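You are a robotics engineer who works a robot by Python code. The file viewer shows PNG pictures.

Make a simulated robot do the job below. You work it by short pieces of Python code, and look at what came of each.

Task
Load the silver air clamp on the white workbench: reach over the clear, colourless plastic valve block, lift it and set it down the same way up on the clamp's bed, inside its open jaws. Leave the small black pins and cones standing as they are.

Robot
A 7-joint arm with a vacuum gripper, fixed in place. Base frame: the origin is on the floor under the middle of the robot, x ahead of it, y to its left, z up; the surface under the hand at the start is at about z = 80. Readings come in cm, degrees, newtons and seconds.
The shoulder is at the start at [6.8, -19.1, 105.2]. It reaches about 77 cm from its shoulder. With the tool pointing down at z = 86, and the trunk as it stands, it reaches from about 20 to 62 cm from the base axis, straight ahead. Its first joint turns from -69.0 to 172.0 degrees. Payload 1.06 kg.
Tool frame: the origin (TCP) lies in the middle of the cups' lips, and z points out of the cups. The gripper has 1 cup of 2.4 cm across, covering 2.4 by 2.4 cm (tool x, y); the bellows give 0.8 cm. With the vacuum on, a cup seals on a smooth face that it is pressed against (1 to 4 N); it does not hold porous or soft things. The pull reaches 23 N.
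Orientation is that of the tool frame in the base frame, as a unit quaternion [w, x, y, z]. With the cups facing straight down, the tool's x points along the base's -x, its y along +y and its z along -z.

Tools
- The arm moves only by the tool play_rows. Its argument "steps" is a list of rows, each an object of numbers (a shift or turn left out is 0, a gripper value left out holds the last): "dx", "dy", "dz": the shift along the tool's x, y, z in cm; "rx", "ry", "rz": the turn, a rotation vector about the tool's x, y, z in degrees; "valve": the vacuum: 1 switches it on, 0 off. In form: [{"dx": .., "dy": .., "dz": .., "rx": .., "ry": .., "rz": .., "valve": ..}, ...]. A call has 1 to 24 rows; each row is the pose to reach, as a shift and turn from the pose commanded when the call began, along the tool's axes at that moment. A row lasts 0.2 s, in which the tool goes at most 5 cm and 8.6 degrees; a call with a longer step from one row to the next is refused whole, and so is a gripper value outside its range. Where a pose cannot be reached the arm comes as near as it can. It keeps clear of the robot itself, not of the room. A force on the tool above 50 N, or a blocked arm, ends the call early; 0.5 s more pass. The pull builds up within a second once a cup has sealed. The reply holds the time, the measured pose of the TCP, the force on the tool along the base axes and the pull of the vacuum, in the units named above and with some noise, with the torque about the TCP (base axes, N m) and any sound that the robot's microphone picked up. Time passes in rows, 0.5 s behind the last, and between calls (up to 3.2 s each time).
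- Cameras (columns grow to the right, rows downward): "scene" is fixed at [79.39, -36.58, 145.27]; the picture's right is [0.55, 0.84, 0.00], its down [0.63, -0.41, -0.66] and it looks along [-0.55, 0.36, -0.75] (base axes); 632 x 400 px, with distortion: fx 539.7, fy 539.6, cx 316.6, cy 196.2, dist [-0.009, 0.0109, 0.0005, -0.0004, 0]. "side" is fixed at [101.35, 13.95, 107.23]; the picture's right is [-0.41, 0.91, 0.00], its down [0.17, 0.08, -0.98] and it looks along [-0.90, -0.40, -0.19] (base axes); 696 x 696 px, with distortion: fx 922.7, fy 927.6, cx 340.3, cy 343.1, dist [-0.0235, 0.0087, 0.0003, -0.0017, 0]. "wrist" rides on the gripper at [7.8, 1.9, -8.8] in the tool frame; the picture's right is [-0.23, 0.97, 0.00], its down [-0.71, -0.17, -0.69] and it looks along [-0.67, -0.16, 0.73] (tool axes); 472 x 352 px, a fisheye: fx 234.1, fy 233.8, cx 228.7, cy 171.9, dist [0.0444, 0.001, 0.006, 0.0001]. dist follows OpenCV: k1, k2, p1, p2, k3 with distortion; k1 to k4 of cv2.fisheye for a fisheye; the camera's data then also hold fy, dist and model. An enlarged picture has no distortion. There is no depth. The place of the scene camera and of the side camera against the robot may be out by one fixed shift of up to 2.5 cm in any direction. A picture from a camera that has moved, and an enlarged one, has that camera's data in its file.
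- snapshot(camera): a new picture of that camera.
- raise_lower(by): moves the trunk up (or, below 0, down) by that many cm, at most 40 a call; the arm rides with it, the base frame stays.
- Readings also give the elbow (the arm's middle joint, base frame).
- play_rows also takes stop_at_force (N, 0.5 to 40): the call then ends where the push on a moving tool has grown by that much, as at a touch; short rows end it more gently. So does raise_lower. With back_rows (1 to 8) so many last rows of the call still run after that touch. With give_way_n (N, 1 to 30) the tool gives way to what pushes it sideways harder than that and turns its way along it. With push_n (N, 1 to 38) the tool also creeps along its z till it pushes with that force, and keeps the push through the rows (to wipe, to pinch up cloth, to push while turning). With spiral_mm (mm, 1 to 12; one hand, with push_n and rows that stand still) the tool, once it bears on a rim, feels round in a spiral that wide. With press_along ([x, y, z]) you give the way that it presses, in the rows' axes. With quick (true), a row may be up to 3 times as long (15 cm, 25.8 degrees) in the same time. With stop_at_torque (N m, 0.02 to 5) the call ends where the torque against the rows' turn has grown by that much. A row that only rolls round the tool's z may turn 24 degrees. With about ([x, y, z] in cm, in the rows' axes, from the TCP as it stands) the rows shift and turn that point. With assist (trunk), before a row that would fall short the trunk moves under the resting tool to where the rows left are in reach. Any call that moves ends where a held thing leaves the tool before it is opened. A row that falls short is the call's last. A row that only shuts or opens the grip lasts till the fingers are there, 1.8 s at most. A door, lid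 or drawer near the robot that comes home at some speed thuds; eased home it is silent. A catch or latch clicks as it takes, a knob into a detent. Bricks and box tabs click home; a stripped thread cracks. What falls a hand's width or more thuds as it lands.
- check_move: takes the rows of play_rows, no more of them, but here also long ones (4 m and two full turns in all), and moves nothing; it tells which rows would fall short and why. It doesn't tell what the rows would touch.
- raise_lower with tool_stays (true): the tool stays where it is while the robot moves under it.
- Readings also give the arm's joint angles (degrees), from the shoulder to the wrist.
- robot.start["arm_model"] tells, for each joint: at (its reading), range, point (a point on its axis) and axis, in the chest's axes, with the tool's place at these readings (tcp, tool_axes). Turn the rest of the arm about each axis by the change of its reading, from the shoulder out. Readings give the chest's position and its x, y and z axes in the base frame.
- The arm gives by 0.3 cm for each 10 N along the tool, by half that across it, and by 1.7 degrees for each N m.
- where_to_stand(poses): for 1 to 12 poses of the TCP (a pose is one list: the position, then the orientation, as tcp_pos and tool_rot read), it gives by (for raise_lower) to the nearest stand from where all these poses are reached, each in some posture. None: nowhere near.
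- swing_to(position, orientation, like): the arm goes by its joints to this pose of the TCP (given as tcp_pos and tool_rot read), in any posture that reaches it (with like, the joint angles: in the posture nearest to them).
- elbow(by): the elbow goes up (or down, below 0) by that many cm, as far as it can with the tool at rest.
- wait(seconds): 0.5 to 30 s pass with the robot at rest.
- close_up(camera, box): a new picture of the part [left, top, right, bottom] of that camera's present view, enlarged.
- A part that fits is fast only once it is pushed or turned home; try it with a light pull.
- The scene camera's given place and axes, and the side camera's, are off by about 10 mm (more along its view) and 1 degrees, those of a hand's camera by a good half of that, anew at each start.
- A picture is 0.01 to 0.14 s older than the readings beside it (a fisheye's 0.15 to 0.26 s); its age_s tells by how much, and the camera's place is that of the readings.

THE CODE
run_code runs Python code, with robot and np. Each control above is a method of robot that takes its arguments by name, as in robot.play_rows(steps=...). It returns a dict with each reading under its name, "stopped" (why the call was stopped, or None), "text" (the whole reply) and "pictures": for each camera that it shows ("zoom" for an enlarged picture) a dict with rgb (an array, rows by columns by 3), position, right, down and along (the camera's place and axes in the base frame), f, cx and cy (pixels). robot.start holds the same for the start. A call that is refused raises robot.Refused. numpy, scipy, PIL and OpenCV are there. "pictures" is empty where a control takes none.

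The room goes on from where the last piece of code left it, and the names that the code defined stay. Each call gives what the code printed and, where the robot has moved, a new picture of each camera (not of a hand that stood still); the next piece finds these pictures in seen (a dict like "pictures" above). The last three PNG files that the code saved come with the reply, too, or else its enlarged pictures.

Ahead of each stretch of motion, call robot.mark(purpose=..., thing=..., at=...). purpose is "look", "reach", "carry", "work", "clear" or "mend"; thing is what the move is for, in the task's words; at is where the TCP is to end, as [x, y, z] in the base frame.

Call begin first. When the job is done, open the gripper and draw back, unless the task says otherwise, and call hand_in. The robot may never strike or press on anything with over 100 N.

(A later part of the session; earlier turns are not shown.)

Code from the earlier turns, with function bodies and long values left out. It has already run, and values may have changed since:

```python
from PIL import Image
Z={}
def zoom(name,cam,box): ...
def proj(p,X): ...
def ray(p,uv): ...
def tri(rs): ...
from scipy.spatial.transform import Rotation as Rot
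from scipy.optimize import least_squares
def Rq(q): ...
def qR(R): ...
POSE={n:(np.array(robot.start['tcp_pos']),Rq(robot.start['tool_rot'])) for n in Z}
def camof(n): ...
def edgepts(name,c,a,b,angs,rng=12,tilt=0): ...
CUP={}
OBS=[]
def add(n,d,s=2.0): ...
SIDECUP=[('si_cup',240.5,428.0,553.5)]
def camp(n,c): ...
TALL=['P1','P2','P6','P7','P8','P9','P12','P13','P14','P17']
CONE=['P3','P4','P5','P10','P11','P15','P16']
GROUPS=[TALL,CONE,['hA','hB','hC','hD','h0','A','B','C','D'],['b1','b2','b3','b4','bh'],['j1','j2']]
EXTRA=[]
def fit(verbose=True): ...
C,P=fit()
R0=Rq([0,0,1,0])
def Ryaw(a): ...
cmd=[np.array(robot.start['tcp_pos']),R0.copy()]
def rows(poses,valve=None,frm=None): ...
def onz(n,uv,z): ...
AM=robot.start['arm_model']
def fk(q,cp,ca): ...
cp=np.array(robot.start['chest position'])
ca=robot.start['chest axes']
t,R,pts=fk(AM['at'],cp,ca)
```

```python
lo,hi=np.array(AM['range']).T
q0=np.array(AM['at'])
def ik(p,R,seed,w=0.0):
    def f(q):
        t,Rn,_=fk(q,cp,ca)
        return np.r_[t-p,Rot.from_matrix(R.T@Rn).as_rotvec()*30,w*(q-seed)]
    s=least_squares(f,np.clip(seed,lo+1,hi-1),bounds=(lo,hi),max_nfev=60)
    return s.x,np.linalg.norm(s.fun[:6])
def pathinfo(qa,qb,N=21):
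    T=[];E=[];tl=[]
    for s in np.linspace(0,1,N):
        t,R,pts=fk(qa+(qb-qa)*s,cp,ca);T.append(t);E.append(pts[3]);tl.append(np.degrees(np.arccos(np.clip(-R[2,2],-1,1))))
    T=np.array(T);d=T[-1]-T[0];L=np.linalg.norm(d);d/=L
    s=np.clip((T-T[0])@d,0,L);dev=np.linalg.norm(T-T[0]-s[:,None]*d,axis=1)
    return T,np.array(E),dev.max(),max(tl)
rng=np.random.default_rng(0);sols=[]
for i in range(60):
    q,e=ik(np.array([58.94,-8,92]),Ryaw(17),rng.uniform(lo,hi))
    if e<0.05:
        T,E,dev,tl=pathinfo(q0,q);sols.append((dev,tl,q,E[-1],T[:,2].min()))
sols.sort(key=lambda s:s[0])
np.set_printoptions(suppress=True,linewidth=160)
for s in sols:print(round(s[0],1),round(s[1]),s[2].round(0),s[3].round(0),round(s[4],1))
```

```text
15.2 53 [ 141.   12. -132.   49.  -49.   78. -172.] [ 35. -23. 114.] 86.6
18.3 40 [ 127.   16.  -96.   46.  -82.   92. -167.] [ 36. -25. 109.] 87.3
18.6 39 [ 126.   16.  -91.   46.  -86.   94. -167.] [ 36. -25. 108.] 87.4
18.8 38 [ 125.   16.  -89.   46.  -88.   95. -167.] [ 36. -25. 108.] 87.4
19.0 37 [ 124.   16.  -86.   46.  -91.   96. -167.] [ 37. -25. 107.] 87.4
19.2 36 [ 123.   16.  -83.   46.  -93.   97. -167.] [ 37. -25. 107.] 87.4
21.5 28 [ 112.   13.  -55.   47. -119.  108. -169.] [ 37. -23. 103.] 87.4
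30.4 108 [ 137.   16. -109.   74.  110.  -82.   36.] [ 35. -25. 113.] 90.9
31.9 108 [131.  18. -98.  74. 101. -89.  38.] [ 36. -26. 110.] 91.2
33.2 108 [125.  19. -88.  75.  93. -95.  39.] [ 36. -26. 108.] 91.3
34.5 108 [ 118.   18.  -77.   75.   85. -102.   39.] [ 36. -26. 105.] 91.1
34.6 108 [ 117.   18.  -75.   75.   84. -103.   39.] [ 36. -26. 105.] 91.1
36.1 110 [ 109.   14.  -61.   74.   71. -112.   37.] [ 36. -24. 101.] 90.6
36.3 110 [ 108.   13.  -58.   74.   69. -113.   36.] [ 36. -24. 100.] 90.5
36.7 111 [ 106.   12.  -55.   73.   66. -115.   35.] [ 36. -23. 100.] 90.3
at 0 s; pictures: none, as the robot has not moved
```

```python
for tgt in [[58.94,-8,92],[58.94,-8,97],[52,-12,98]]:
  for seed in [[141,12,-132,49,-49,78,-160],[135,15,-115,47,-65,85,-155]]:
    q,e=ik(np.array(tgt),Ryaw(5),np.array(seed,float),w=0.002)
    T,E,dev,tl=pathinfo(q0,q,13);print(tgt,q.round(0),round(e,3),round(dev,1),round(tl))
    for s,t,el in zip(np.linspace(0,1,13),T,E):
        _,R,pts=fk(q0+(q-q0)*s,cp,ca);print('   ',t.round(1),'el',el.round(0),'wr',pts[5].round(0),'cam',(t+R@[7.8,1.9,-8.8]).round(0))
```

```text
[58.94, -8, 92] [ 141.   12. -132.   49.  -49.   78. -160.] 0.0 15.2 53
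    [ 33.8 -26.2 107.6] el [ 12. -43. 123.] wr [ 34. -26. 126.] cam [ 26. -24. 116.]
    [ 34.7 -31.  106.8] el [  9. -46. 119.] wr [ 34. -35. 125.] cam [ 27. -29. 116.]
    [ 35.8 -34.5 104.4] el [  8. -48. 114.] wr [ 34. -41. 121.] cam [ 28. -34. 113.]
    [ 37.4 -36.  100.8] el [  8. -49. 109.] wr [ 35. -46. 116.] cam [ 30. -37. 110.]
    [ 39.8 -35.3  96.9] el [ 11. -49. 104.] wr [ 38. -47. 110.] cam [ 32. -37. 106.]
    [ 42.6 -32.4  93.2] el [ 14. -48. 100.] wr [ 42. -46. 105.] cam [ 36. -36. 102.]
    [ 45.5 -27.7  90.3] el [ 18. -46.  98.] wr [ 46. -42. 101.] cam [ 39. -32. 100.]
    [ 48.  -22.1  88.3] el [ 23. -44.  98.] wr [ 50. -37.  99.] cam [ 43. -27.  98.]
    [ 49.9 -16.6  87.1] el [ 28. -40.  99.] wr [ 54. -30.  99.] cam [ 45. -21.  97.]
    [ 51.5 -12.1  86.6] el [ 32. -36. 101.] wr [ 56. -23. 100.] cam [ 47. -16.  97.]
    [53.3 -9.  86.8] el [ 34. -32. 105.] wr [ 58. -17. 102.] cam [ 48. -12.  97.]
    [55.8 -7.8 88.3] el [ 36. -28. 109.] wr [ 59. -12. 106.] cam [49. -9. 98.]
    [58.9 -8.  92. ] el [ 35. -23. 114.] wr [ 59.  -8. 110.] cam [ 51.  -7. 101.]
[58.94, -8, 92] [ 135.   14. -115.   47.  -65.   85. -157.] 0.0 16.7 46
    [ 33.8 -26.2 107.6] el [ 12. -43. 123.] wr [ 34. -26. 126.] cam [ 26. -24. 116.]
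    [ 34.9 -31.2 107. ] el [  9. -46. 119.] wr [ 34. -34. 125.] cam [ 27. -29. 116.]
    [ 35.9 -35.  104.9] el [  8. -48. 114.] wr [ 34. -41. 122.] cam [ 28. -34. 114.]
    [ 37.5 -37.1 101.5] el [  8. -49. 109.] wr [ 35. -46. 118.] cam [ 30. -37. 111.]
    [ 39.7 -37.1  97.6] el [ 10. -49. 105.] wr [ 37. -48. 112.] cam [ 32. -38. 107.]
    [ 42.5 -34.9  93.8] el [ 13. -48. 101.] wr [ 41. -47. 107.] cam [ 35. -37. 103.]
    [ 45.5 -30.9  90.7] el [ 18. -47.  98.] wr [ 45. -44. 103.] cam [ 39. -34. 100.]
    [ 48.3 -25.8  88.6] el [ 22. -44.  98.] wr [ 49. -39. 101.] cam [ 42. -29.  98.]
    [ 50.7 -20.4  87.4] el [ 27. -41.  98.] wr [ 53. -33. 101.] cam [ 45. -24.  97.]
    [ 52.6 -15.4  87. ] el [ 31. -37. 100.] wr [ 56. -26. 102.] cam [ 47. -19.  97.]
    [ 54.4 -11.5  87.4] el [ 34. -33. 103.] wr [ 58. -19. 104.] cam [ 49. -14.  98.]
    [56.4 -9.1 88.9] el [ 36. -29. 107.] wr [ 59. -13. 107.] cam [ 50. -10.  99.]
    [58.9 -8.  92. ] el [ 36. -24. 112.] wr [ 59.  -8. 110.] cam [ 51.  -7. 101.]
[58.94, -8, 97] [ 145.   11. -131.   45.  -47.   84. -162.] 0.0 15.5 54
    [ 33.8 -26.2 107.6] el [ 12. -43. 123.] wr [ 34. -26. 126.] cam [ 26. -24. 116.]
    [ 34.6 -31.1 107. ] el [  9. -46. 119.] wr [ 34. -35. 125.] cam [ 27. -30. 116.]
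    [ 35.6 -34.7 104.8] el [  8. -48. 114.] wr [ 34. -42. 122.] cam [ 28. -34. 114.]
    [ 37.2 -36.3 101.5] el [  8. -49. 109.] wr [ 35. -46. 117.] cam [ 30. -37. 111.]
    [ 39.6 -35.6  97.8] el [ 11. -49. 104.] wr [ 38. -48. 111.] cam [ 32. -38. 107.]
    [ 42.6 -32.8  94.4] el [ 14. -48. 101.] wr [ 42. -47. 106.] cam [ 36. -36. 103.]
    [ 45.6 -28.2  91.9] el [ 19. -46.  99.] wr [ 46. -43. 103.] cam [ 39. -33. 101.]
    [ 48.3 -22.7  90.3] el [ 24. -43.  98.] wr [ 51. -37. 101.] cam [ 43. -28. 100.]
    [ 50.4 -17.2  89.6] el [ 28. -40. 100.] wr [ 55. -31. 101.] cam [ 46. -22.  99.]
    [ 52.1 -12.6  89.6] el [ 32. -36. 103.] wr [ 57. -24. 103.] cam [ 48. -17. 100.]
    [53.9 -9.5 90.4] el [ 34. -32. 107.] wr [ 59. -18. 106.] cam [ 49. -12. 101.]
    [56.2 -8.1 92.6] el [ 35. -27. 111.] wr [ 59. -12. 110.] cam [ 50.  -9. 103.]
    [58.9 -8.  97. ] el [ 35. -23. 116.] wr [ 59.  -8. 115.] cam [ 51.  -7. 106.]
[58.94, -8, 97] [ 139.   13. -114.   43.  -63.   91. -158.] 0.0 16.8 48
    [ 33.8 -26.2 107.6] el [ 12. -43. 123.] wr [ 34. -26. 126.] cam [ 26. -24. 116.]
    [ 34.8 -31.3 107.3] el [  9. -46. 119.] wr [ 34. -34. 125.] cam [ 27. -30. 116.]
    [ 35.8 -35.2 105.4] el [  8. -48. 114.] wr [ 34. -41. 123.] cam [ 28. -34. 114.]
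    [ 37.3 -37.4 102.2] el [  8. -49. 109.] wr [ 35. -46. 118.] cam [ 30. -37. 111.]
    [ 39.6 -37.4  98.5] el [ 10. -49. 105.] wr [ 37. -48. 113.] cam [ 32. -38. 108.]
    [ 42.5 -35.2  95. ] el [ 14. -48. 101.] wr [ 41. -48. 108.] cam [ 35. -37. 104.]
    [ 45.7 -31.3  92.3] el [ 18. -47.  99.] wr [ 45. -45. 105.] cam [ 39. -35. 102.]
    [ 48.6 -26.2  90.6] el [ 23. -44.  98.] wr [ 50. -40. 103.] cam [ 43. -30. 100.]
    [ 51.1 -20.8  89.9] el [ 27. -41.  99.] wr [ 54. -33. 103.] cam [ 46. -25. 100.]
    [ 53.1 -15.8  90.1] el [ 31. -37. 101.] wr [ 57. -26. 104.] cam [ 48. -19. 100.]
    [ 54.9 -11.9  91.1] el [ 34. -33. 105.] wr [ 59. -20. 107.] cam [ 49. -14. 101.]
    [56.8 -9.3 93.2] el [ 35. -28. 109.] wr [ 59. -13. 111.] cam [ 50. -10. 103.]
    [58.9 -8.  97. ] el [ 36. -23. 114.] wr [ 59.  -8. 115.] cam [ 51.  -7. 106.]
[52, -12, 98] [ 155.   25. -132.   74.  -52.   79. -152.] 0.001 10.9 47
    [ 33.8 -26.2 107.6] el [ 12. -43. 123.] wr [ 34. -26. 126.] cam [ 26. -24. 116.]
    [ 34.  -30.4 107. ] el [  9. -46. 119.] wr [ 33. -33. 125.] cam [ 26. -29. 116.]
    [ 34.5 -33.2 105.3] el [  7. -48. 115.] wr [ 33. -39. 123.] cam [ 27. -32. 114.]
    [ 35.6 -34.2 102.8] el [  7. -49. 110.] wr [ 33. -43. 119.] cam [ 28. -34. 112.]
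    [ 37.5 -33.3 100.2] el [  9. -49. 106.] wr [ 36. -44. 115.] cam [ 30. -35. 109.]
    [ 39.8 -30.7  97.9] el [ 12. -49. 103.] wr [ 39. -43. 111.] cam [ 32. -33. 107.]
    [ 42.2 -26.7  96.4] el [ 16. -48. 102.] wr [ 42. -40. 109.] cam [ 35. -31. 105.]
    [ 44.3 -22.   95.5] el [ 21. -46. 101.] wr [ 46. -35. 108.] cam [ 38. -27. 104.]
    [ 45.8 -17.3  95.1] el [ 25. -43. 103.] wr [ 49. -30. 108.] cam [ 40. -22. 104.]
    [ 47.  -13.5  94.9] el [ 28. -40. 106.] wr [ 51. -24. 109.] cam [ 41. -18. 104.]
    [ 48.2 -11.1  94.9] el [ 31. -37. 110.] wr [ 52. -19. 111.] cam [ 42. -14. 105.]
    [ 49.8 -10.6  95.7] el [ 31. -34. 115.] wr [ 52. -15. 113.] cam [ 43. -12. 105.]
    [ 52. -12.  98.] el [ 31. -30. 120.] wr [ 52. -12. 116.] cam [ 44. -11. 107.]
[52, -12, 98] [ 146.   30. -113.   73.  -66.   88. -147.] 0.001 12.4 40
    [ 33.8 -26.2 107.6] el [ 12. -43. 123.] wr [ 34. -26. 126.] cam [ 26. -24. 116.]
    [ 34.1 -30.5 107.2] el [  9. -46. 119.] wr [ 33. -33. 125.] cam [ 26. -29. 116.]
    [ 34.5 -33.6 105.7] el [  7. -48. 115.] wr [ 33. -38. 123.] cam [ 27. -32. 114.]
    [ 35.5 -35.2 103.3] el [  7. -49. 111.] wr [ 33. -42. 120.] cam [ 28. -34. 112.]
    [ 37.1 -35.  100.7] el [  9. -49. 107.] wr [ 35. -44. 116.] cam [ 29. -35. 110.]
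    [ 39.3 -33.2  98.3] el [ 11. -49. 104.] wr [ 38. -44. 113.] cam [ 32. -35. 107.]
    [ 41.7 -30.1  96.4] el [ 15. -48. 102.] wr [ 41. -42. 111.] cam [ 34. -32. 106.]
    [ 44.1 -26.   95.3] el [ 19. -47. 101.] wr [ 45. -38. 109.] cam [ 37. -29. 105.]
    [ 46.1 -21.6  94.9] el [ 23. -44. 102.] wr [ 48. -33. 109.] cam [ 40. -25. 104.]
    [ 47.6 -17.5  94.9] el [ 27. -42. 104.] wr [ 50. -27. 110.] cam [ 41. -20. 105.]
    [ 48.9 -14.3  95.3] el [ 30. -39. 107.] wr [ 52. -21. 112.] cam [ 42. -16. 105.]
    [ 50.3 -12.4  96.2] el [ 32. -35. 112.] wr [ 52. -16. 114.] cam [ 43. -13. 106.]
    [ 52. -12.  98.] el [ 32. -32. 116.] wr [ 52. -12. 116.] cam [ 44. -11. 107.]
at 0 s; pictures: none, as the robot has not moved
```

```python
via=np.array([51.5,-12.8,99.5])
q,e=ik(via,Ryaw(5),np.array([146,30,-113,73,-66,88,-147.]),w=0.002)
T,E,dev,tl=pathinfo(q0,q);print(q.round(0),e,dev,tl,T.min(0))
robot.mark(purpose='reach',thing='clear plastic valve block',at=[58.94,-8.0,83.8])
r=robot.swing_to(position=via.tolist(),orientation=qR(Ryaw(5)),like=q.round(1).tolist())
print(r['text'])
cmd=[via.copy(),Ryaw(5)]
ps=[([58.94,-8,87.5],Ryaw(7)),([58.94,-8,83],Ryaw(7)),([58.94,-8,91],Ryaw(7)),([46,-25,91],Ryaw(-10)),([46,-25,84.5],Ryaw(-10))]
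print(robot.check_move(steps=rows(ps))['text'])
```

```text
[ 147.   31. -113.   73.  -65.   90. -147.] 1.8694346516238396e-05 12.106111384435199 39.94131120537957 [ 33.752102   -35.33131792  95.85375501]
time: 4.0
tcp_pos: [51.5, -12.84, 99.47]
tool_rot: [0.001, -0.044, 0.999, 0.0]
wrist_force: [0.8, 0.1, -0.1]
wrist_torque: [-0.01, -0.03, 0.0]
pull: 0.0
joint angles: [145.3, 31.6, -109.3, 73.3, -68.0, 91.3, -146.7]
elbow: [31.33, -32.48, 115.9]
trunk travel left (down, up): [-34.7, 14.5]
chest position: [5.06, -0.04, 106.18]
chest axes: [[0.867, 0.0, -0.4983], [0.0, 1.0, 0.0], [0.4983, 0.0, 0.867]]
every row is in reach
at 4 s; pictures: scene, wrist, side
```

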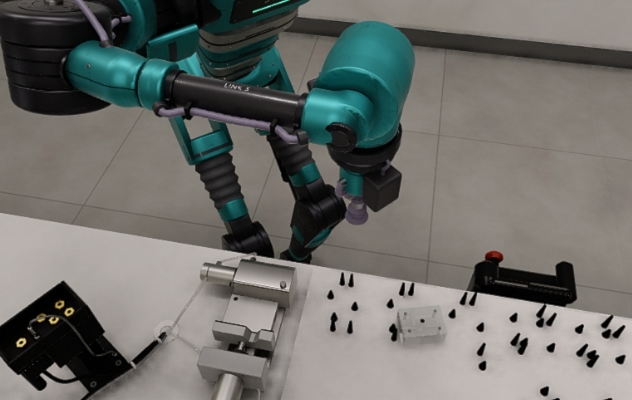

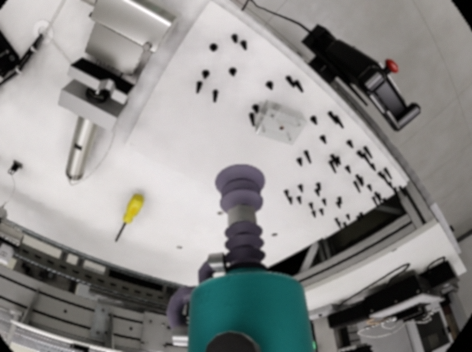

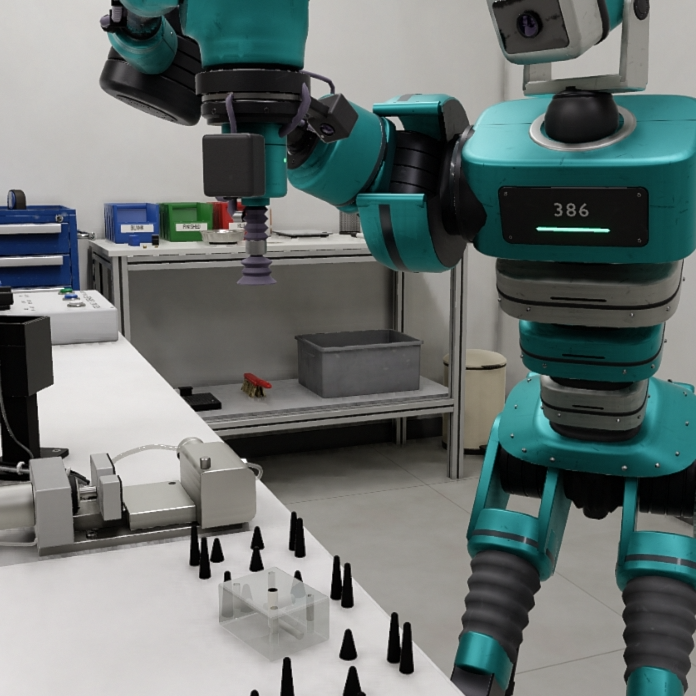

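```python
def zoomp(n,cam,box):
    p=robot.close_up(camera=cam,box=box)['pictures']['zoom'];Z[n]=p
    Image.fromarray(np.asarray(p['rgb']).astype('uint8')).save(n+'.png')
    POSE[n]=(np.array(r['tcp_pos']),Rq(r['tool_rot']))
def predict(n,keys=None):
    h,w=Z[n]['rgb'].shape[:2];o={}
    for k in keys or P:
        uv=proj(camp(n,C),P[k])
        if 0<uv[0]<w and 0<uv[1]<h:o[k]=tuple(int(round(v)) for v in uv)
    print(n,o,'tcp',proj(camp(n,C),POSE[n][0]).round(1))
zoomp('sc_cup1','scene',[320,175,400,240]);zoomp('si_cup1','side',[200,200,310,310]);zoomp('wr_block1','wrist',[185,25,345,175])
for n in ['sc_cup1','si_cup1','wr_block1']:predict(n)
```

```text
sc_cup1 {} tcp [321.5 265.1]
si_cup1 {} tcp [352.7 539.6]
wr_block1 {'A': (214, 285), 'B': (315, 317), 'C': (274, 380), 'D': (180, 352), 'P1': (127, 89), 'P10': (221, 231), 'P11': (182, 297), 'P12': (173, 330), 'P13': (401, 317), 'P14': (419, 328), 'P15': (341, 322), 'P16': (366, 373), 'P17': (322, 425), 'P2': (154, 111), 'P3': (66, 118), 'P4': (122, 194), 'P5': (48, 200), 'P6': (29, 241), 'P7': (75, 267), 'P8': (282, 220), 'P9': (305, 233), 'h0': (246, 336), 'hA': (222, 303), 'hB': (293, 326), 'hC': (268, 365), 'hD': (200, 345)} tcp [138.8 475.4]
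at 4 s; pictures: sc_cup1.png, si_cup1.png, wr_block1.png
```

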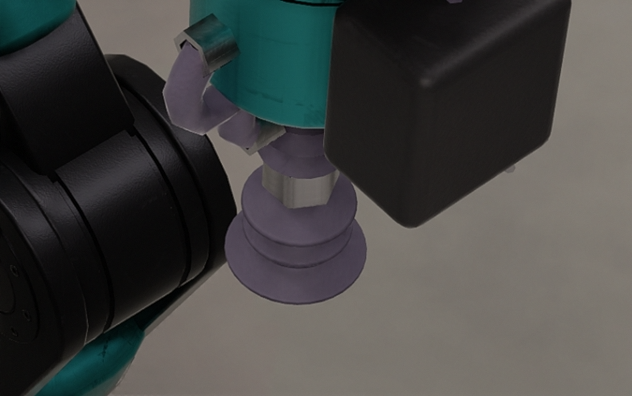

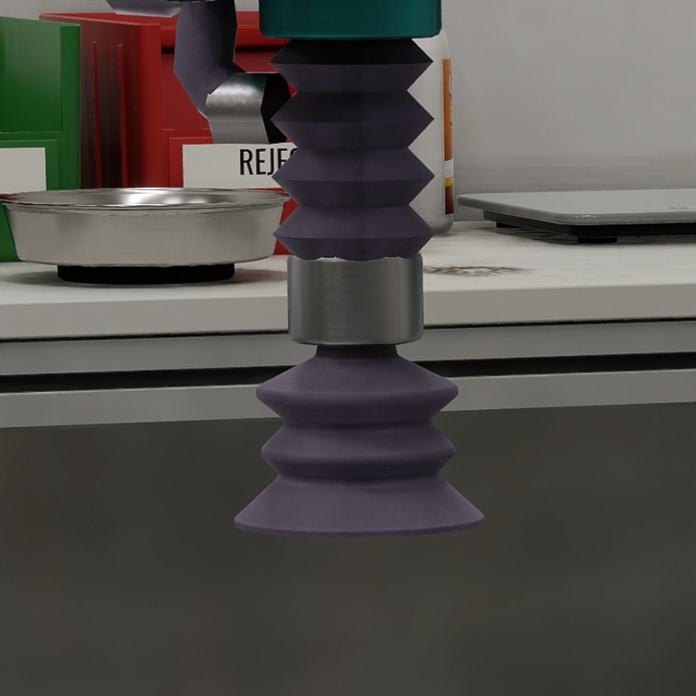

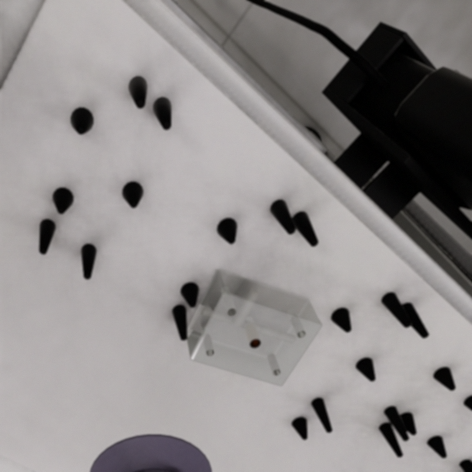

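```python
zoomp('wr_bed1','wrist',[60,0,180,120]);zoomp('wr_block1b','wrist',[240,85,320,165])
for n in ['wr_bed1','wr_block1b']:predict(n)
```

```text
wr_bed1 {'b1': (164, 92), 'b2': (352, 225), 'b3': (312, 335), 'b4': (144, 231), 'bh': (184, 129), 'j1': (93, 265), 'j2': (308, 386), 'knob': (346, 244)} tcp [606.8 622.1]
wr_block1b {'A': (141, 140), 'B': (362, 212), 'C': (271, 349), 'D': (66, 287), 'P10': (156, 23), 'P11': (72, 166), 'P12': (52, 240), 'P15': (418, 223), 'P17': (378, 447), 'P9': (340, 28), 'h0': (211, 252), 'hA': (158, 181), 'hB': (312, 230), 'hC': (259, 315), 'hD': (111, 271)} tcp [-23.6 556.9]
at 4 s; pictures: wr_bed1.png, wr_block1b.png
```

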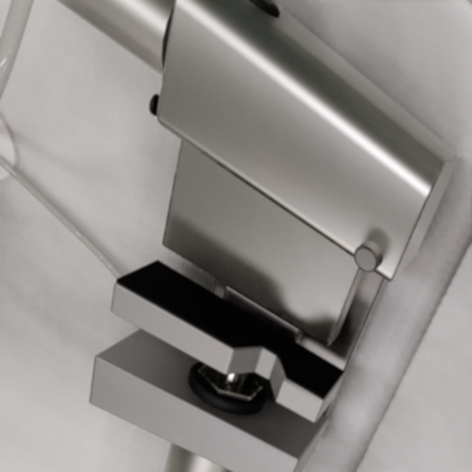

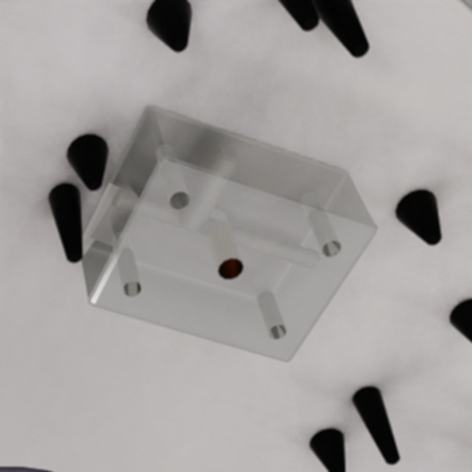

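```python
CUP['sc_cup1']=edgepts('sc_cup1',(296,250),71,54,range(-20,130,10),rng=5)
print(CUP['sc_cup1'].round(1).tolist())
CUP['sc_cup1']=np.vstack([CUP['sc_cup1'],[[225,250],[228,267],[228,232]]])
SIDECUP.append(('si_cup1',234,485.5,522))
add('wr_block1',dict(P6=(43,251),P7=(87,276),P8=(291,230),P9=(314,243),P13=(407,324),P14=(425,335),P16=(372,378),P10=(231,240),P2=(168,126),P1=(141,104)),1.5)
add('wr_block1b',dict(h0=(230.5,268),hA=(179,200),hB=(332,248),hC=(278,331),hD=(133,288.5),P17=(393,458),P15=(434,238),P11=(93,184),P12=(74,256)),1.5)
add('wr_block1b',dict(B=(379,228),C=(289,363),D=(89,303)),3)
add('wr_bed1',dict(knob=(365,260),b4=(163,245),b3=(332,347),j1=(117,280),j2=(326,398)),2.5)
C,P=fit()
```

```text
[[362.5, 231.6], [365.2, 240.8], [366.2, 250.0], [365.4, 259.3], [362.7, 268.5], [357.9, 277.3], [350.9, 285.3], [342.2, 292.2], [331.9, 297.7], [320.6, 301.7], [308.4, 303.9], [296.0, 304.5], [283.6, 303.4], [271.7, 300.7], [260.6, 296.5]]
cost 51.19298139437426 348
[[-0.63 -0.37 -0.37 -0.99  0.42  0.19]
 [ 0.31  0.7  -1.93  0.49  0.12  0.05]
 [-0.47 -0.87  0.31 -0.5   0.75  0.76]] [-0.13  0.73 -0.83  0.06]
A [56.85 -8.85 83.2 ] [0.08 0.06 0.06]
B [59.34 -4.07 83.21] [0.07 0.05 0.06]
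C [62.81 -5.94 83.22] [0.07 0.05 0.06]
D [ 60.28 -10.69  83.2 ] [0.07 0.05 0.06]
P1 [ 48.55 -11.71  83.32] [0.06 0.05 0.06]
P10 [54.84 -8.32 82.15] [0.06 0.05 0.06]
P11 [ 57.79 -10.28  82.15] [0.05 0.04 0.06]
P12 [ 58.87 -10.92  83.31] [0.05 0.04 0.06]
P13 [59.9  -0.02 83.33] [0.06 0.05 0.06]
P14 [60.67  0.97 83.33] [0.06 0.05 0.06]
P15 [60.51 -2.43 82.17] [0.06 0.04 0.06]
P16 [63.93 -0.73 82.17] [0.07 0.04 0.06]
P17 [66.36 -3.15 83.33] [0.06 0.04 0.06]
P2 [ 49.42 -10.8   83.32] [0.06 0.05 0.06]
P3 [ 49.37 -14.18  82.15] [0.07 0.05 0.06]
P4 [ 52.56 -12.48  82.15] [0.07 0.05 0.06]
P5 [ 52.31 -15.67  82.15] [0.06 0.05 0.06]
P6 [ 53.46 -16.68  83.31] [0.06 0.05 0.06]
P7 [ 54.91 -14.99  83.31] [0.06 0.04 0.06]
P8 [54.26 -5.91 83.32] [0.06 0.05 0.06]
P9 [54.99 -4.88 83.32] [0.06 0.05 0.06]
b1 [ 42.39 -25.28  81.88] [0.08 0.07 0.07]
b2 [ 46.86 -20.78  81.87] [0.08 0.06 0.07]
b3 [ 50.43 -24.2   81.89] [0.09 0.08 0.07]
b4 [ 45.77 -28.76  81.89] [0.1  0.1  0.07]
bh [ 43.32 -25.24  81.89] [0.08 0.06 0.07]
h0 [59.83 -7.38 83.22] [0.05 0.04 0.06]
hA [57.87 -8.51 83.22] [0.05 0.04 0.06]
hB [59.67 -5.12 83.22] [0.05 0.04 0.06]
hC [61.79 -6.25 83.23] [0.06 0.04 0.06]
hD [60.01 -9.63 83.23] [0.05 0.04 0.06]
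j1 [ 46.22 -29.22  84.75] [0.07 0.06 0.06]
j2 [ 51.41 -23.97  84.76] [0.06 0.05 0.06]
knob [ 46.81 -19.88  85.68] [0.06 0.05 0.07]
res sc_block D [ 4.9 -1.8]
at 4 s; pictures: none, as the robot has not moved
```

```python
STOP={n:(1 if n in ['sc_cup1','si_cup1','wr_block1','wr_block1b','wr_bed1'] else 0) for n in Z}
PSIG={0:(0.3,0.3),1:(0.05,0.1)}
def poseof(n,c):
    t,R=POSE[n];k=STOP.get(n)
    if k is None or len(c)<28+6*k:return t,R
    e=c[22+6*k:28+6*k];return t+e[:3],Rot.from_rotvec(np.radians(e[3:])).as_matrix()@R
def camp(n,c):
    p=dict(Z[n]);i=camof(n);dp=c[6*i:6*i+3];dr=np.radians(c[6*i+3:6*i+6])
    B=np.stack([p['right'],p['down'],p['along']],1)
    B2=B@Rot.from_rotvec(dr).as_matrix()
    pos=p['position']+B@dp+(c[18:21] if i<2 else 0)
    if i==2:
        t,R=POSE[n];t2,R2=poseof(n,c);D=R2@R.T;pos=t2+D@(pos-t);B2=D@B2
    p['position']=pos;p['right'],p['down'],p['along']=B2.T
    return p
def fit(verbose=True,show=None,rs_=0.05):
    names=sorted({k for _,k,_,_ in OBS});idx={k:i for i,k in enumerate(names)}
    NC=22+6*len(PSIG);X0=[]
    for k in names:
        X0.append(P[k] if k in P else tri([ray(camp(n,C),uv) for n,kk,uv,s in OBS if kk==k])[0])
    sg=np.array([.6,.6,1,.6,.6,.6]*2+[.35,.35,.5,.35,.35,.35]+[1.3]*3+[rs_]+sum([[PSIG[k][0]]*3+[PSIG[k][1]]*3 for k in sorted(PSIG)],[]))
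    def res(x):
        c=x[:NC];X=x[NC:].reshape(-1,3);r=[]
        cams={n:camp(n,c) for n in {o[0] for o in OBS}|set(CUP)|{s[0] for s in SIDECUP}}
        for n,k,uv,s in OBS:r+=list((proj(cams[n],X[idx[k]])-uv)/s)
        rad=1.2+c[21]
        for n,pts in CUP.items():
            t,R=poseof(n,c)
            for uv in pts:
                o,d=ray(cams[n],uv);o=R.T@(o-t);d=R.T@d;q=o+d*(-0.02-o[2])/d[2]
                r.append((np.hypot(q[0],q[1])-rad)/(0.02 if camof(n)==2 else 0.05))
        for n,l,rr,b in SIDECUP:
            t,R=poseof(n,c);a=np.linspace(0,2*np.pi,181)
            uv=proj(cams[n],t+(R@np.stack([rad*np.cos(a),rad*np.sin(a),0*a])).T)
            r+=[((uv[:,0].min()+uv[:,0].max())-l-rr)/2/2,(np.ptp(uv[:,0])-(rr-l))/1.0,(proj(cams[n],t)[1]-b)/2]
        for G in GROUPS:
            z=np.array([X[idx[k],2] for k in G if k in idx]);r+=list((z-z.mean())/0.03)
        for f in EXTRA: r+=list(f(c,{k:X[idx[k]] for k in names}))
        return np.array(r+list(c/sg))
    c0=np.zeros(NC);c0[:len(C)]=C
    s=least_squares(res,np.r_[c0,np.ravel(X0)],loss='soft_l1',f_scale=2)
    c=s.x[:NC];X=s.x[NC:].reshape(-1,3);sd=np.sqrt(np.diag(np.linalg.inv(s.jac.T@s.jac)))
    Pn={k:X[idx[k]] for k in names}
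    print('cost',s.cost,len(s.fun));print(c[:18].reshape(3,6).round(2),c[18:22].round(2));print(c[22:].reshape(-1,6).round(2))
    for k in show or names:print(k,Pn[k].round(2),sd[NC+3*idx[k]:NC+3+3*idx[k]].round(2))
    for i,(n,k,uv,sg_) in enumerate(OBS):
        if np.hypot(*s.fun[2*i:2*i+2])>1.5:print('res',n,k,(s.fun[2*i:2*i+2]*sg_).round(1))
    return c,Pn
KEY=['h0','hA','hB','hC','hD','A','B','C','D','b1','b2','b3','b4','j1','j2','knob']
C,P=fit(show=KEY)
```

```text
cost 24.37411697055684 360
[[-0.18 -0.23  0.07 -0.74 -0.23  0.21]
 [ 0.11  0.42 -0.71  0.61 -0.    0.02]
 [-0.37 -0.82  0.45 -0.33  0.25  0.43]] [-0.05  0.88 -1.09  0.04]
[[ 0.26 -0.02  0.01  0.55 -0.1   0.19]
 [-0.01 -0.    0.   -0.02 -0.04 -0.03]]
h0 [59.58 -7.65 83.49] [0.12 0.09 0.17]
hA [57.66 -8.76 83.49] [0.1  0.08 0.17]
hB [59.41 -5.43 83.49] [0.12 0.11 0.17]
hC [61.51 -6.54 83.49] [0.13 0.1  0.17]
hD [59.76 -9.86 83.5 ] [0.12 0.08 0.17]
A [56.65 -9.1  83.48] [0.11 0.09 0.17]
B [59.09 -4.4  83.48] [0.12 0.12 0.17]
C [62.51 -6.23 83.49] [0.14 0.11 0.17]
D [ 60.04 -10.9   83.47] [0.12 0.09 0.17]
b1 [ 42.4  -25.34  82.19] [0.15 0.15 0.19]
b2 [ 46.82 -20.87  82.19] [0.11 0.11 0.19]
b3 [ 50.35 -24.22  82.2 ] [0.12 0.14 0.19]
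b4 [ 45.75 -28.74  82.2 ] [0.14 0.19 0.19]
j1 [ 46.21 -29.19  85.02] [0.13 0.17 0.16]
j2 [ 51.35 -23.98  85.03] [0.1  0.13 0.16]
knob [ 46.81 -19.96  85.94] [0.1  0.1  0.16]
at 4 s; pictures: none, as the robot has not moved
```

```python
def bez(pts,N,ease=True):
    pts=np.array(pts,float);u=np.linspace(0,1,400)
    from math import comb
    n=len(pts)-1;B=sum(comb(n,i)*(u**i*(1-u)**(n-i))[:,None]*pts[i] for i in range(n+1))
    L=np.r_[0,np.cumsum(np.linalg.norm(np.diff(B,axis=0),axis=1))];L/=L[-1]
    s=np.arange(1,N+1)/N
    if ease:s=s*s*(3-2*s)
    return np.stack([np.interp(s,L,B[:,j]) for j in range(3)],1),s
hov=np.array([59.6,-7.63,86.0])
pp,s=bez([cmd[0],hov+[0,0,4],hov],8)
poses=[(p,Ryaw(5+3*u)) for p,u in zip(pp,s)]
robot.mark(purpose='reach',thing='clear plastic valve block',at=[59.6,-7.63,83.5])
r=robot.play_rows(steps=rows(poses,valve=0));cmd=list(poses[-1]);print(r['text'])
zoomp('sc_cup2','scene',[380,275,465,355]);zoomp('si_cup2','side',[205,480,345,620]);zoomp('wr_block2','wrist',[170,85,310,225])
for n in ['sc_cup2','si_cup2','wr_block2']:predict(n)
```

```text
time: 6.0
tcp_pos: [59.68, -7.53, 85.94]
tool_rot: [-0.001, -0.071, 0.997, -0.001]
wrist_force: [1.1, 0.5, -0.1]
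wrist_torque: [-0.01, -0.03, -0.01]
pull: 0.0
joint angles: [126.1, 12.9, -110.6, 43.2, -71.7, 81.7, -160.3]
elbow: [36.44, -23.24, 107.58]
joints allow a turn about the tool's z of: [340.0, -10.0]
trunk travel left (down, up): [-34.7, 14.5]
chest position: [5.06, -0.04, 106.18]
chest axes: [[0.8671, 0.0, -0.4982], [0.0, 1.0, 0.0], [0.4982, 0.0, 0.8671]]
sc_cup2 {'A': (196, 168), 'B': (400, 148), 'C': (438, 288), 'D': (226, 308), 'P10': (159, 121), 'P11': (172, 243), 'P12': (184, 266), 'P13': (531, 86), 'P14': (579, 89), 'P15': (470, 170), 'P16': (611, 237), 'P17': (621, 339), 'P8': (221, 39), 'P9': (269, 40), 'h0': (315, 227), 'hA': (232, 191), 'hB': (378, 177), 'hC': (401, 263), 'hD': (251, 277)} tcp [336.2 179.3]
si_cup2 {'A': (344, 425), 'B': (619, 580), 'C': (325, 680), 'D': (64, 512), 'P1': (441, 159), 'P10': (459, 450), 'P11': (204, 517), 'P12': (110, 452), 'P2': (472, 189), 'P3': (258, 231), 'P4': (254, 332), 'P5': (57, 289), 'P8': (654, 376), 'h0': (336, 545), 'hA': (330, 461), 'hB': (522, 574), 'hC': (343, 635), 'hD': (156, 516)} tcp [338.4 342. ]
wr_block2 {'A': (112, 90), 'B': (405, 193), 'C': (299, 337), 'D': (49, 263), 'P11': (46, 118), 'P12': (17, 209), 'P17': (417, 432), 'h0': (220, 231), 'hA': (143, 144), 'hB': (344, 213), 'hC': (283, 303), 'hD': (101, 249)} tcp [232.5 332.9]
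at 6 s; pictures: scene, wrist, side, sc_cup2.png, si_cup2.png, wr_block2.png
```

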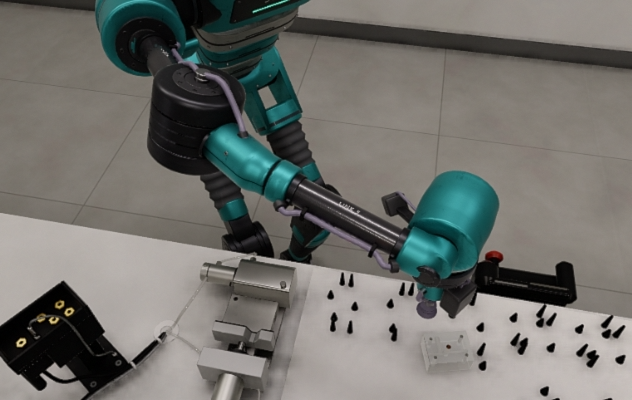

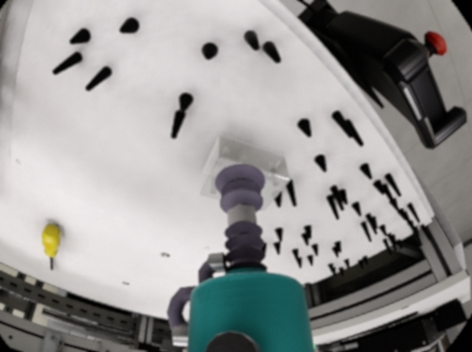

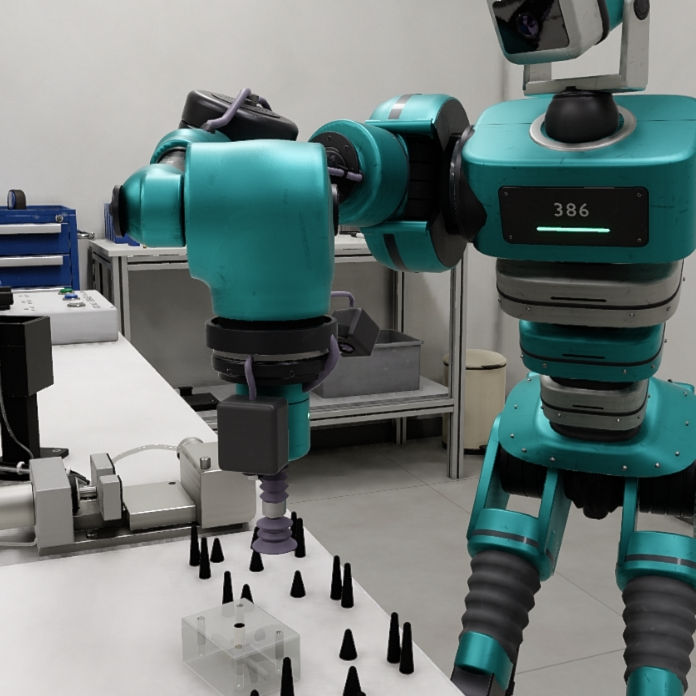

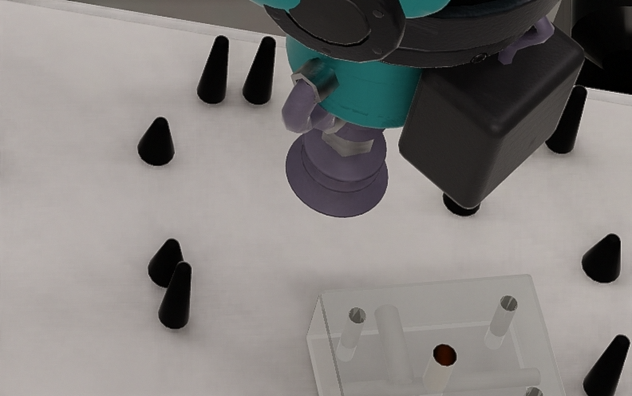

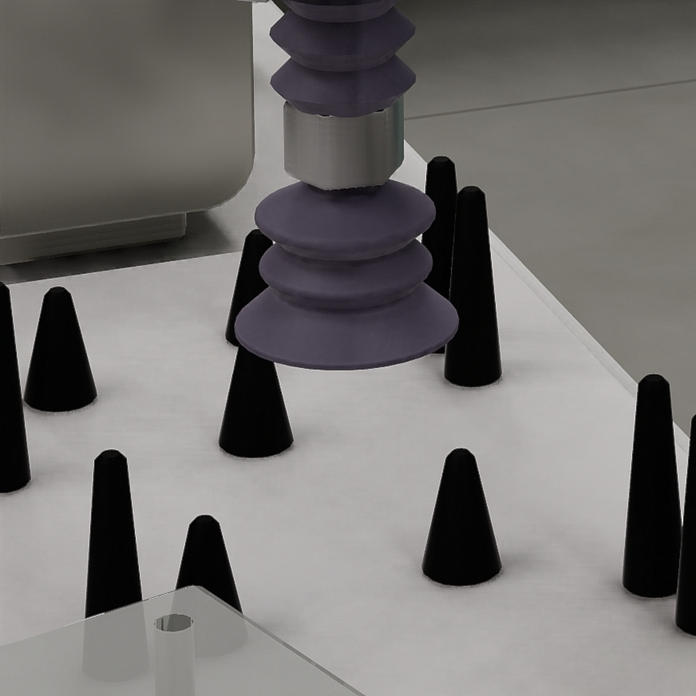

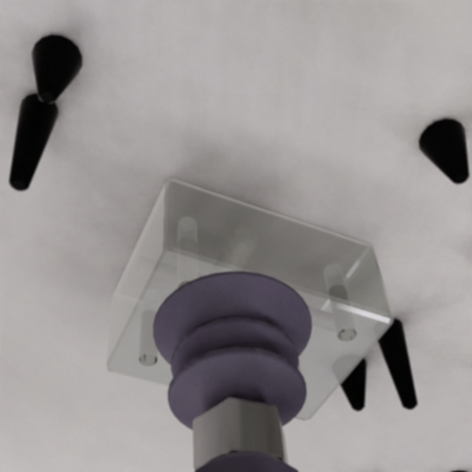

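```python
zoomp('sc_block3','scene',[405,315,495,390]);zoomp('si_block3','side',[170,570,315,696]);zoomp('wr_wide2','wrist',[150,20,370,230])
for n in ['sc_block3','si_block3','wr_wide2']:predict(n)
```

```text
sc_block3 {'C': (300, 96), 'D': (75, 117), 'P11': (17, 48), 'P12': (30, 73), 'P16': (485, 42), 'P17': (496, 150), 'h0': (170, 31), 'hC': (261, 70), 'hD': (102, 84)} tcp [192.5 -19.6]
si_block3 {'A': (500, 26), 'C': (481, 271), 'D': (230, 109), 'P10': (611, 50), 'P11': (365, 114), 'P12': (274, 51), 'P17': (560, 464), 'h0': (492, 141), 'hA': (486, 60), 'hB': (671, 169), 'hC': (499, 227), 'hD': (319, 113)} tcp [494.7 -54.7]
wr_wide2 {'A': (113, 236), 'B': (272, 292), 'C': (215, 370), 'D': (79, 330), 'P10': (122, 148), 'P11': (78, 251), 'P12': (62, 301), 'P13': (398, 298), 'P14': (421, 314), 'P15': (309, 298), 'P16': (338, 361), 'P17': (279, 422), 'P8': (216, 128), 'P9': (257, 155), 'h0': (172, 313), 'hA': (130, 266), 'hB': (239, 303), 'hC': (206, 352), 'hD': (107, 322)} tcp [178.7 367.9]
at 6 s; pictures: sc_block3.png, si_block3.png, wr_wide2.png
```

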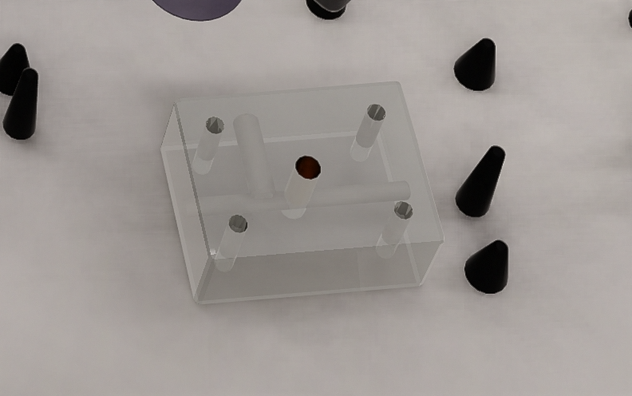

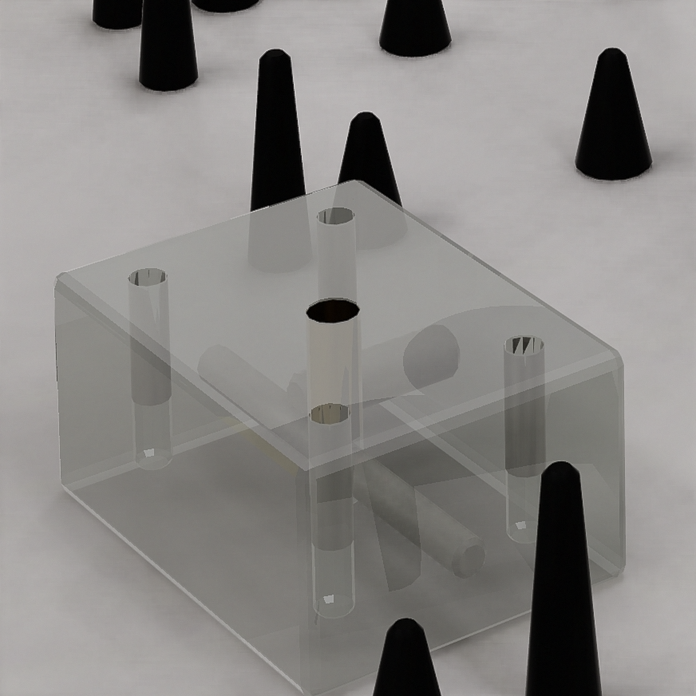

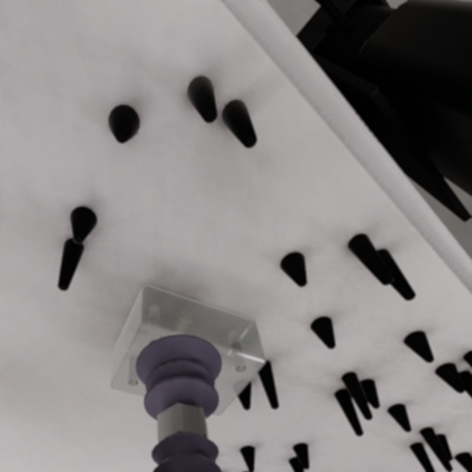

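```python
for n in ['sc_cup2','si_cup2','wr_block2','sc_block3','si_block3','wr_wide2']:STOP[n]=2
PSIG={0:(0.3,0.4),1:(0.12,0.25),2:(0.03,0.25)}
CUP['sc_cup2']=edgepts('sc_cup2',(337,172),51,45,range(-10,215,15),rng=5)
CUP['si_cup2']=np.vstack([edgepts('si_cup2',(347,324),112,45,range(50,125,12),rng=6,tilt=-3),[[235,329],[459,321]]])
add('sc_block3',dict(nA=(214.5,125.5),nB=(376,112.5),nC=(403,210),nD=(238,224),n0=(308,167.5)),1.5)
add('si_block3',dict(nA=(335.5,215),nB=(524,345),nC=(329,413),nD=(148,276.5),n0=(332.5,310)),1.5)
add('wr_block2',dict(nB=(347,335),nD=(148,359),P12=(19,184),P17=(409,404)),2)
add('wr_wide2',dict(P10=(122,138),P11=(78,238),P8=(210,117),P9=(251,142),P15=(302,282),P16=(331,345),P13=(386,281),P14=(410,296)),1.5)
GROUPS[2]+=['nA','nB','nC','nD','n0']
KEY=['n0','nA','nB','nC','nD','h0','A','B','C','D','b1','b2','b3','b4','j1','j2','knob','P17']
C,P=fit(show=KEY)
def az(v):return np.degrees(np.arctan2(v[1],v[0]))
print('block',az(P['nB']-P['nA']+P['nC']-P['nD']),az(P['nA']-P['nD']+P['nB']-P['nC'])-90,'bed',az(P['b2']-P['b1']),az(P['b3']-P['b4']),az(P['j2']-P['j1']))
for dz in [2.5,0,-0.8,7]:
    tg=P['n0']+[0,0,dz]
    print(dz,robot.check_move(steps=rows([(tg,Ryaw(8))]))['text'],robot.where_to_stand(poses=[tg.tolist()+qR(Ryaw(8))])['text'])
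```

```text
cost 152.58460555678937 439
[[-0.03 -0.04 -0.   -0.35 -0.74  0.33]
 [ 0.12  0.28 -0.46  0.43  0.17 -0.02]
 [-0.38 -0.89  0.27 -0.69  0.28  0.68]] [ 0.46  0.92 -1.06  0.05]
[[-0.04 -0.13 -0.12  0.33  0.28  0.24]
 [-0.03 -0.03 -0.14 -0.35  0.73 -0.04]
 [ 0.    0.    0.01  0.23 -2.43 -0.11]]
n0 [63.84 -7.35 83.26] [0.05 0.04 0.05]
nA [61.88 -8.44 83.26] [0.05 0.04 0.05]
nB [63.66 -5.12 83.24] [0.06 0.05 0.05]
nC [65.79 -6.27 83.27] [0.06 0.05 0.05]
nD [63.96 -9.59 83.24] [0.06 0.05 0.05]
h0 [59.46 -7.72 83.26] [0.05 0.04 0.04]
A [56.53 -9.16 83.25] [0.08 0.06 0.05]
B [58.97 -4.45 83.25] [0.06 0.05 0.05]
C [62.41 -6.3  83.26] [0.06 0.05 0.05]
D [ 59.93 -10.98  83.23] [0.06 0.06 0.05]
b1 [ 42.09 -25.51  81.88] [0.15 0.14 0.07]
b2 [ 46.56 -21.01  81.88] [0.12 0.11 0.07]
b3 [ 50.11 -24.41  81.9 ] [0.12 0.12 0.07]
b4 [ 45.49 -29.01  81.9 ] [0.15 0.17 0.07]
j1 [ 45.98 -29.38  84.75] [0.14 0.14 0.06]
j2 [ 51.18 -24.13  84.77] [0.1  0.11 0.06]
knob [ 46.59 -20.09  85.69] [0.1  0.1  0.07]
P17 [65.88 -3.55 83.34] [0.06 0.06 0.05]
res sc_block P14 [-3.1 -1. ]
res wr_bed b4 [-4.4 -1. ]
res wr_bed1 j1 [ 6.2 -0.2]
res wr_block2 nB [-0.7 12.4]
res wr_block2 nD [ 0.8 12.3]
res wr_block2 P12 [-6.3  8.4]
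res wr_wide2 P10 [-3.7  0.6]
res wr_wide2 P11 [-3.7  3.7]
res wr_wide2 P9 [1.4 1.9]
res wr_wide2 P15 [2.  2.9]
res wr_wide2 P13 [5.4 3.3]
res wr_wide2 P14 [4.4 3.7]
block 61.48670892332345 61.30319344204284 bed 45.19513428168246 44.901011687510945 45.261440061403064
2.5 would fall short: row 1 (row 1: joint 7 at its end (1 is at the shoulder); short by 0.8 cm and 0.0 degrees; another posture of the arm reaches the last pose; with assist the robot looks for a place from which the rows are in reach) by: None
0 would fall short: row 1 (row 1: joint 7 at its end (1 is at the shoulder); short by 0.9 cm and 0.0 degrees; another posture of the arm reaches the last pose; with assist the robot looks for a place from which the rows are in reach) by: None
-0.8 would fall short: row 1 (row 1: joint 7 at its end (1 is at the shoulder); short by 1.0 cm and 0.0 degrees; another posture of the arm reaches the last pose; with assist the robot looks for a place from which the rows are in reach) by: -20.0
7 would fall short: row 1 (row 1: joint 7 at its end (1 is at the shoulder); short by 1.1 cm and 0.0 degrees; another posture of the arm reaches the last pose; with assist the robot looks for a place from which the rows are in reach) by: None
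at 6 s; pictures: scene, wrist, side
```

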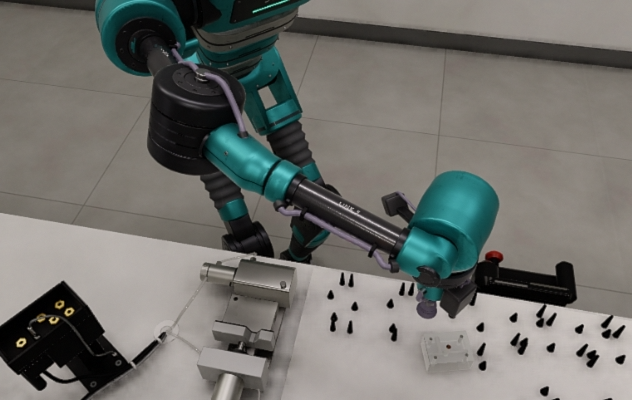

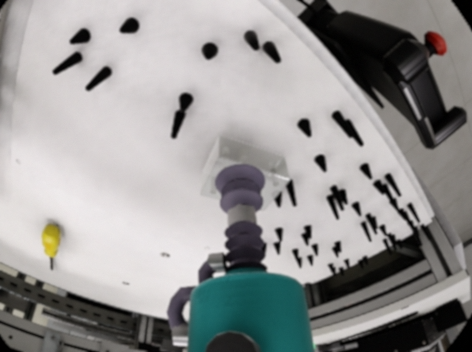

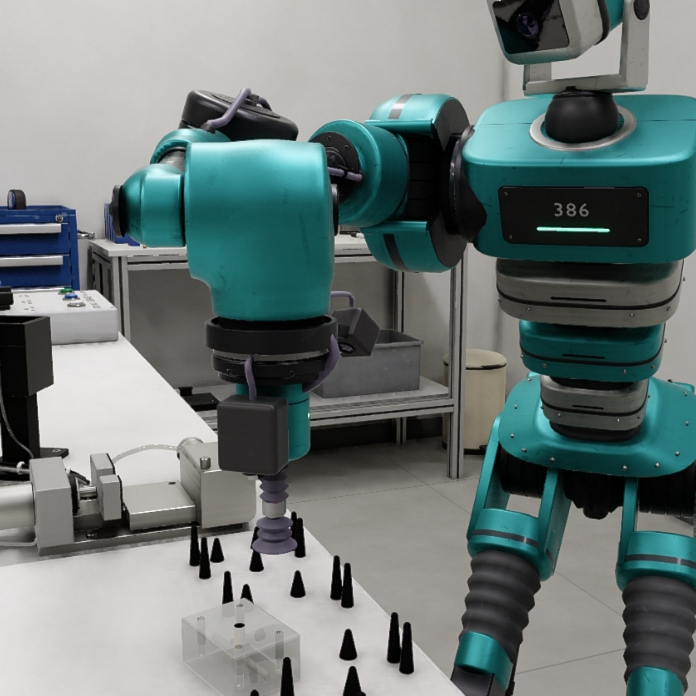

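```python
r=robot.wait(seconds=0.5);print(r['text'])
zoomp('sc_block4','scene',[405,315,495,390]);zoomp('si_cup4','side',[205,480,345,620]);zoomp('wr_wide4','wrist',[150,20,370,230]);zoomp('wr_block4','wrist',[170,85,310,225])
for a,b in [('sc_block3','sc_block4'),('si_cup2','si_cup4'),('wr_wide2','wr_wide4')]:
    print(a,np.abs(np.asarray(Z[a]['rgb'],float)-np.asarray(Z[b]['rgb'],float)).mean())
for y in [0,-10,-25]:
    for x in [63.0,63.4,63.9]:
        ps=[([x,-7.35,z],Ryaw(y)) for z in [85.5,82.6,89]]
        print(y,x,robot.check_move(steps=rows(ps))['text'],robot.where_to_stand(poses=[list(p)+qR(R) for p,R in ps])['text'])
for z in [60,70,78,83,89,100]:
    print(z,[(x,robot.where_to_stand(poses=[[x,-7.35,z]+qR(Ryaw(0))])['text']) for x in [58,60,62,63,64,66,68]])
```

```text
time: 6.5
tcp_pos: [59.68, -7.53, 85.96]
tool_rot: [-0.001, -0.071, 0.997, -0.001]
wrist_force: [0.6, 0.5, 0.4]
mean force: [0.13, 0.27, -0.2]
wrist_torque: [0.01, -0.01, -0.01]
pull: 0.2
joint angles: [126.1, 12.9, -110.6, 43.3, -71.7, 81.7, -160.3]
elbow: [36.52, -23.42, 107.42]
trunk travel left (down, up): [-34.7, 14.5]
chest position: [5.06, -0.04, 106.18]
chest axes: [[0.867, 0.0, -0.4982], [0.0, 1.0, 0.0], [0.4982, 0.0, 0.867]]
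sc_block3 0.8695073093807271
si_cup2 1.332432592372396
wr_wide2 17.089018960068945
0 63.0 every row is in reach by: None
0 63.4 every row is in reach by: None
0 63.9 every row is in reach by: None
-10 63.0 every row is in reach by: None
-10 63.4 every row is in reach by: None
-10 63.9 every row is in reach by: None
-25 63.0 every row is in reach by: None
-25 63.4 every row is in reach by: None
-25 63.9 would fall short: row 2 (row 2: joint 3 at its end (1 is at the shoulder); short by 1.1 cm and 0.0 degrees; another posture of the arm reaches the last pose; with assist the robot looks for a place from which the rows are in reach) by: None
60 [(58, 'by: -30.0'), (60, 'by: -30.0'), (62, 'by: -30.0'), (63, 'by: -30.0'), (64, 'by: -30.0'), (66, 'by: -30.0'), (68, 'by: -30.0')]
70 [(58, 'by: -30.0'), (60, 'by: -30.0'), (62, 'by: -30.0'), (63, 'by: -30.0'), (64, 'by: -30.0'), (66, 'by: -30.0'), (68, 'by: None')]
78 [(58, 'by: -20.0'), (60, 'by: -20.0'), (62, 'by: -20.0'), (63, 'by: -20.0'), (64, 'by: -20.0'), (66, 'by: None'), (68, 'by: None')]
83 [(58, 'by: -10.0'), (60, 'by: -10.0'), (62, 'by: -10.0'), (63, 'by: -10.0'), (64, 'by: None'), (66, 'by: None'), (68, 'by: None')]
89 [(58, 'by: 0.0'), (60, 'by: 0.0'), (62, 'by: 0.0'), (63, 'by: None'), (64, 'by: None'), (66, 'by: None'), (68, 'by: None')]
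100 [(58, 'by: 0.0'), (60, 'by: 0.0'), (62, 'by: None'), (63, 'by: None'), (64, 'by: None'), (66, 'by: None'), (68, 'by: None')]
at 6 s; pictures: scene, wrist, side, si_cup4.png, wr_wide4.png, wr_block4.png
```

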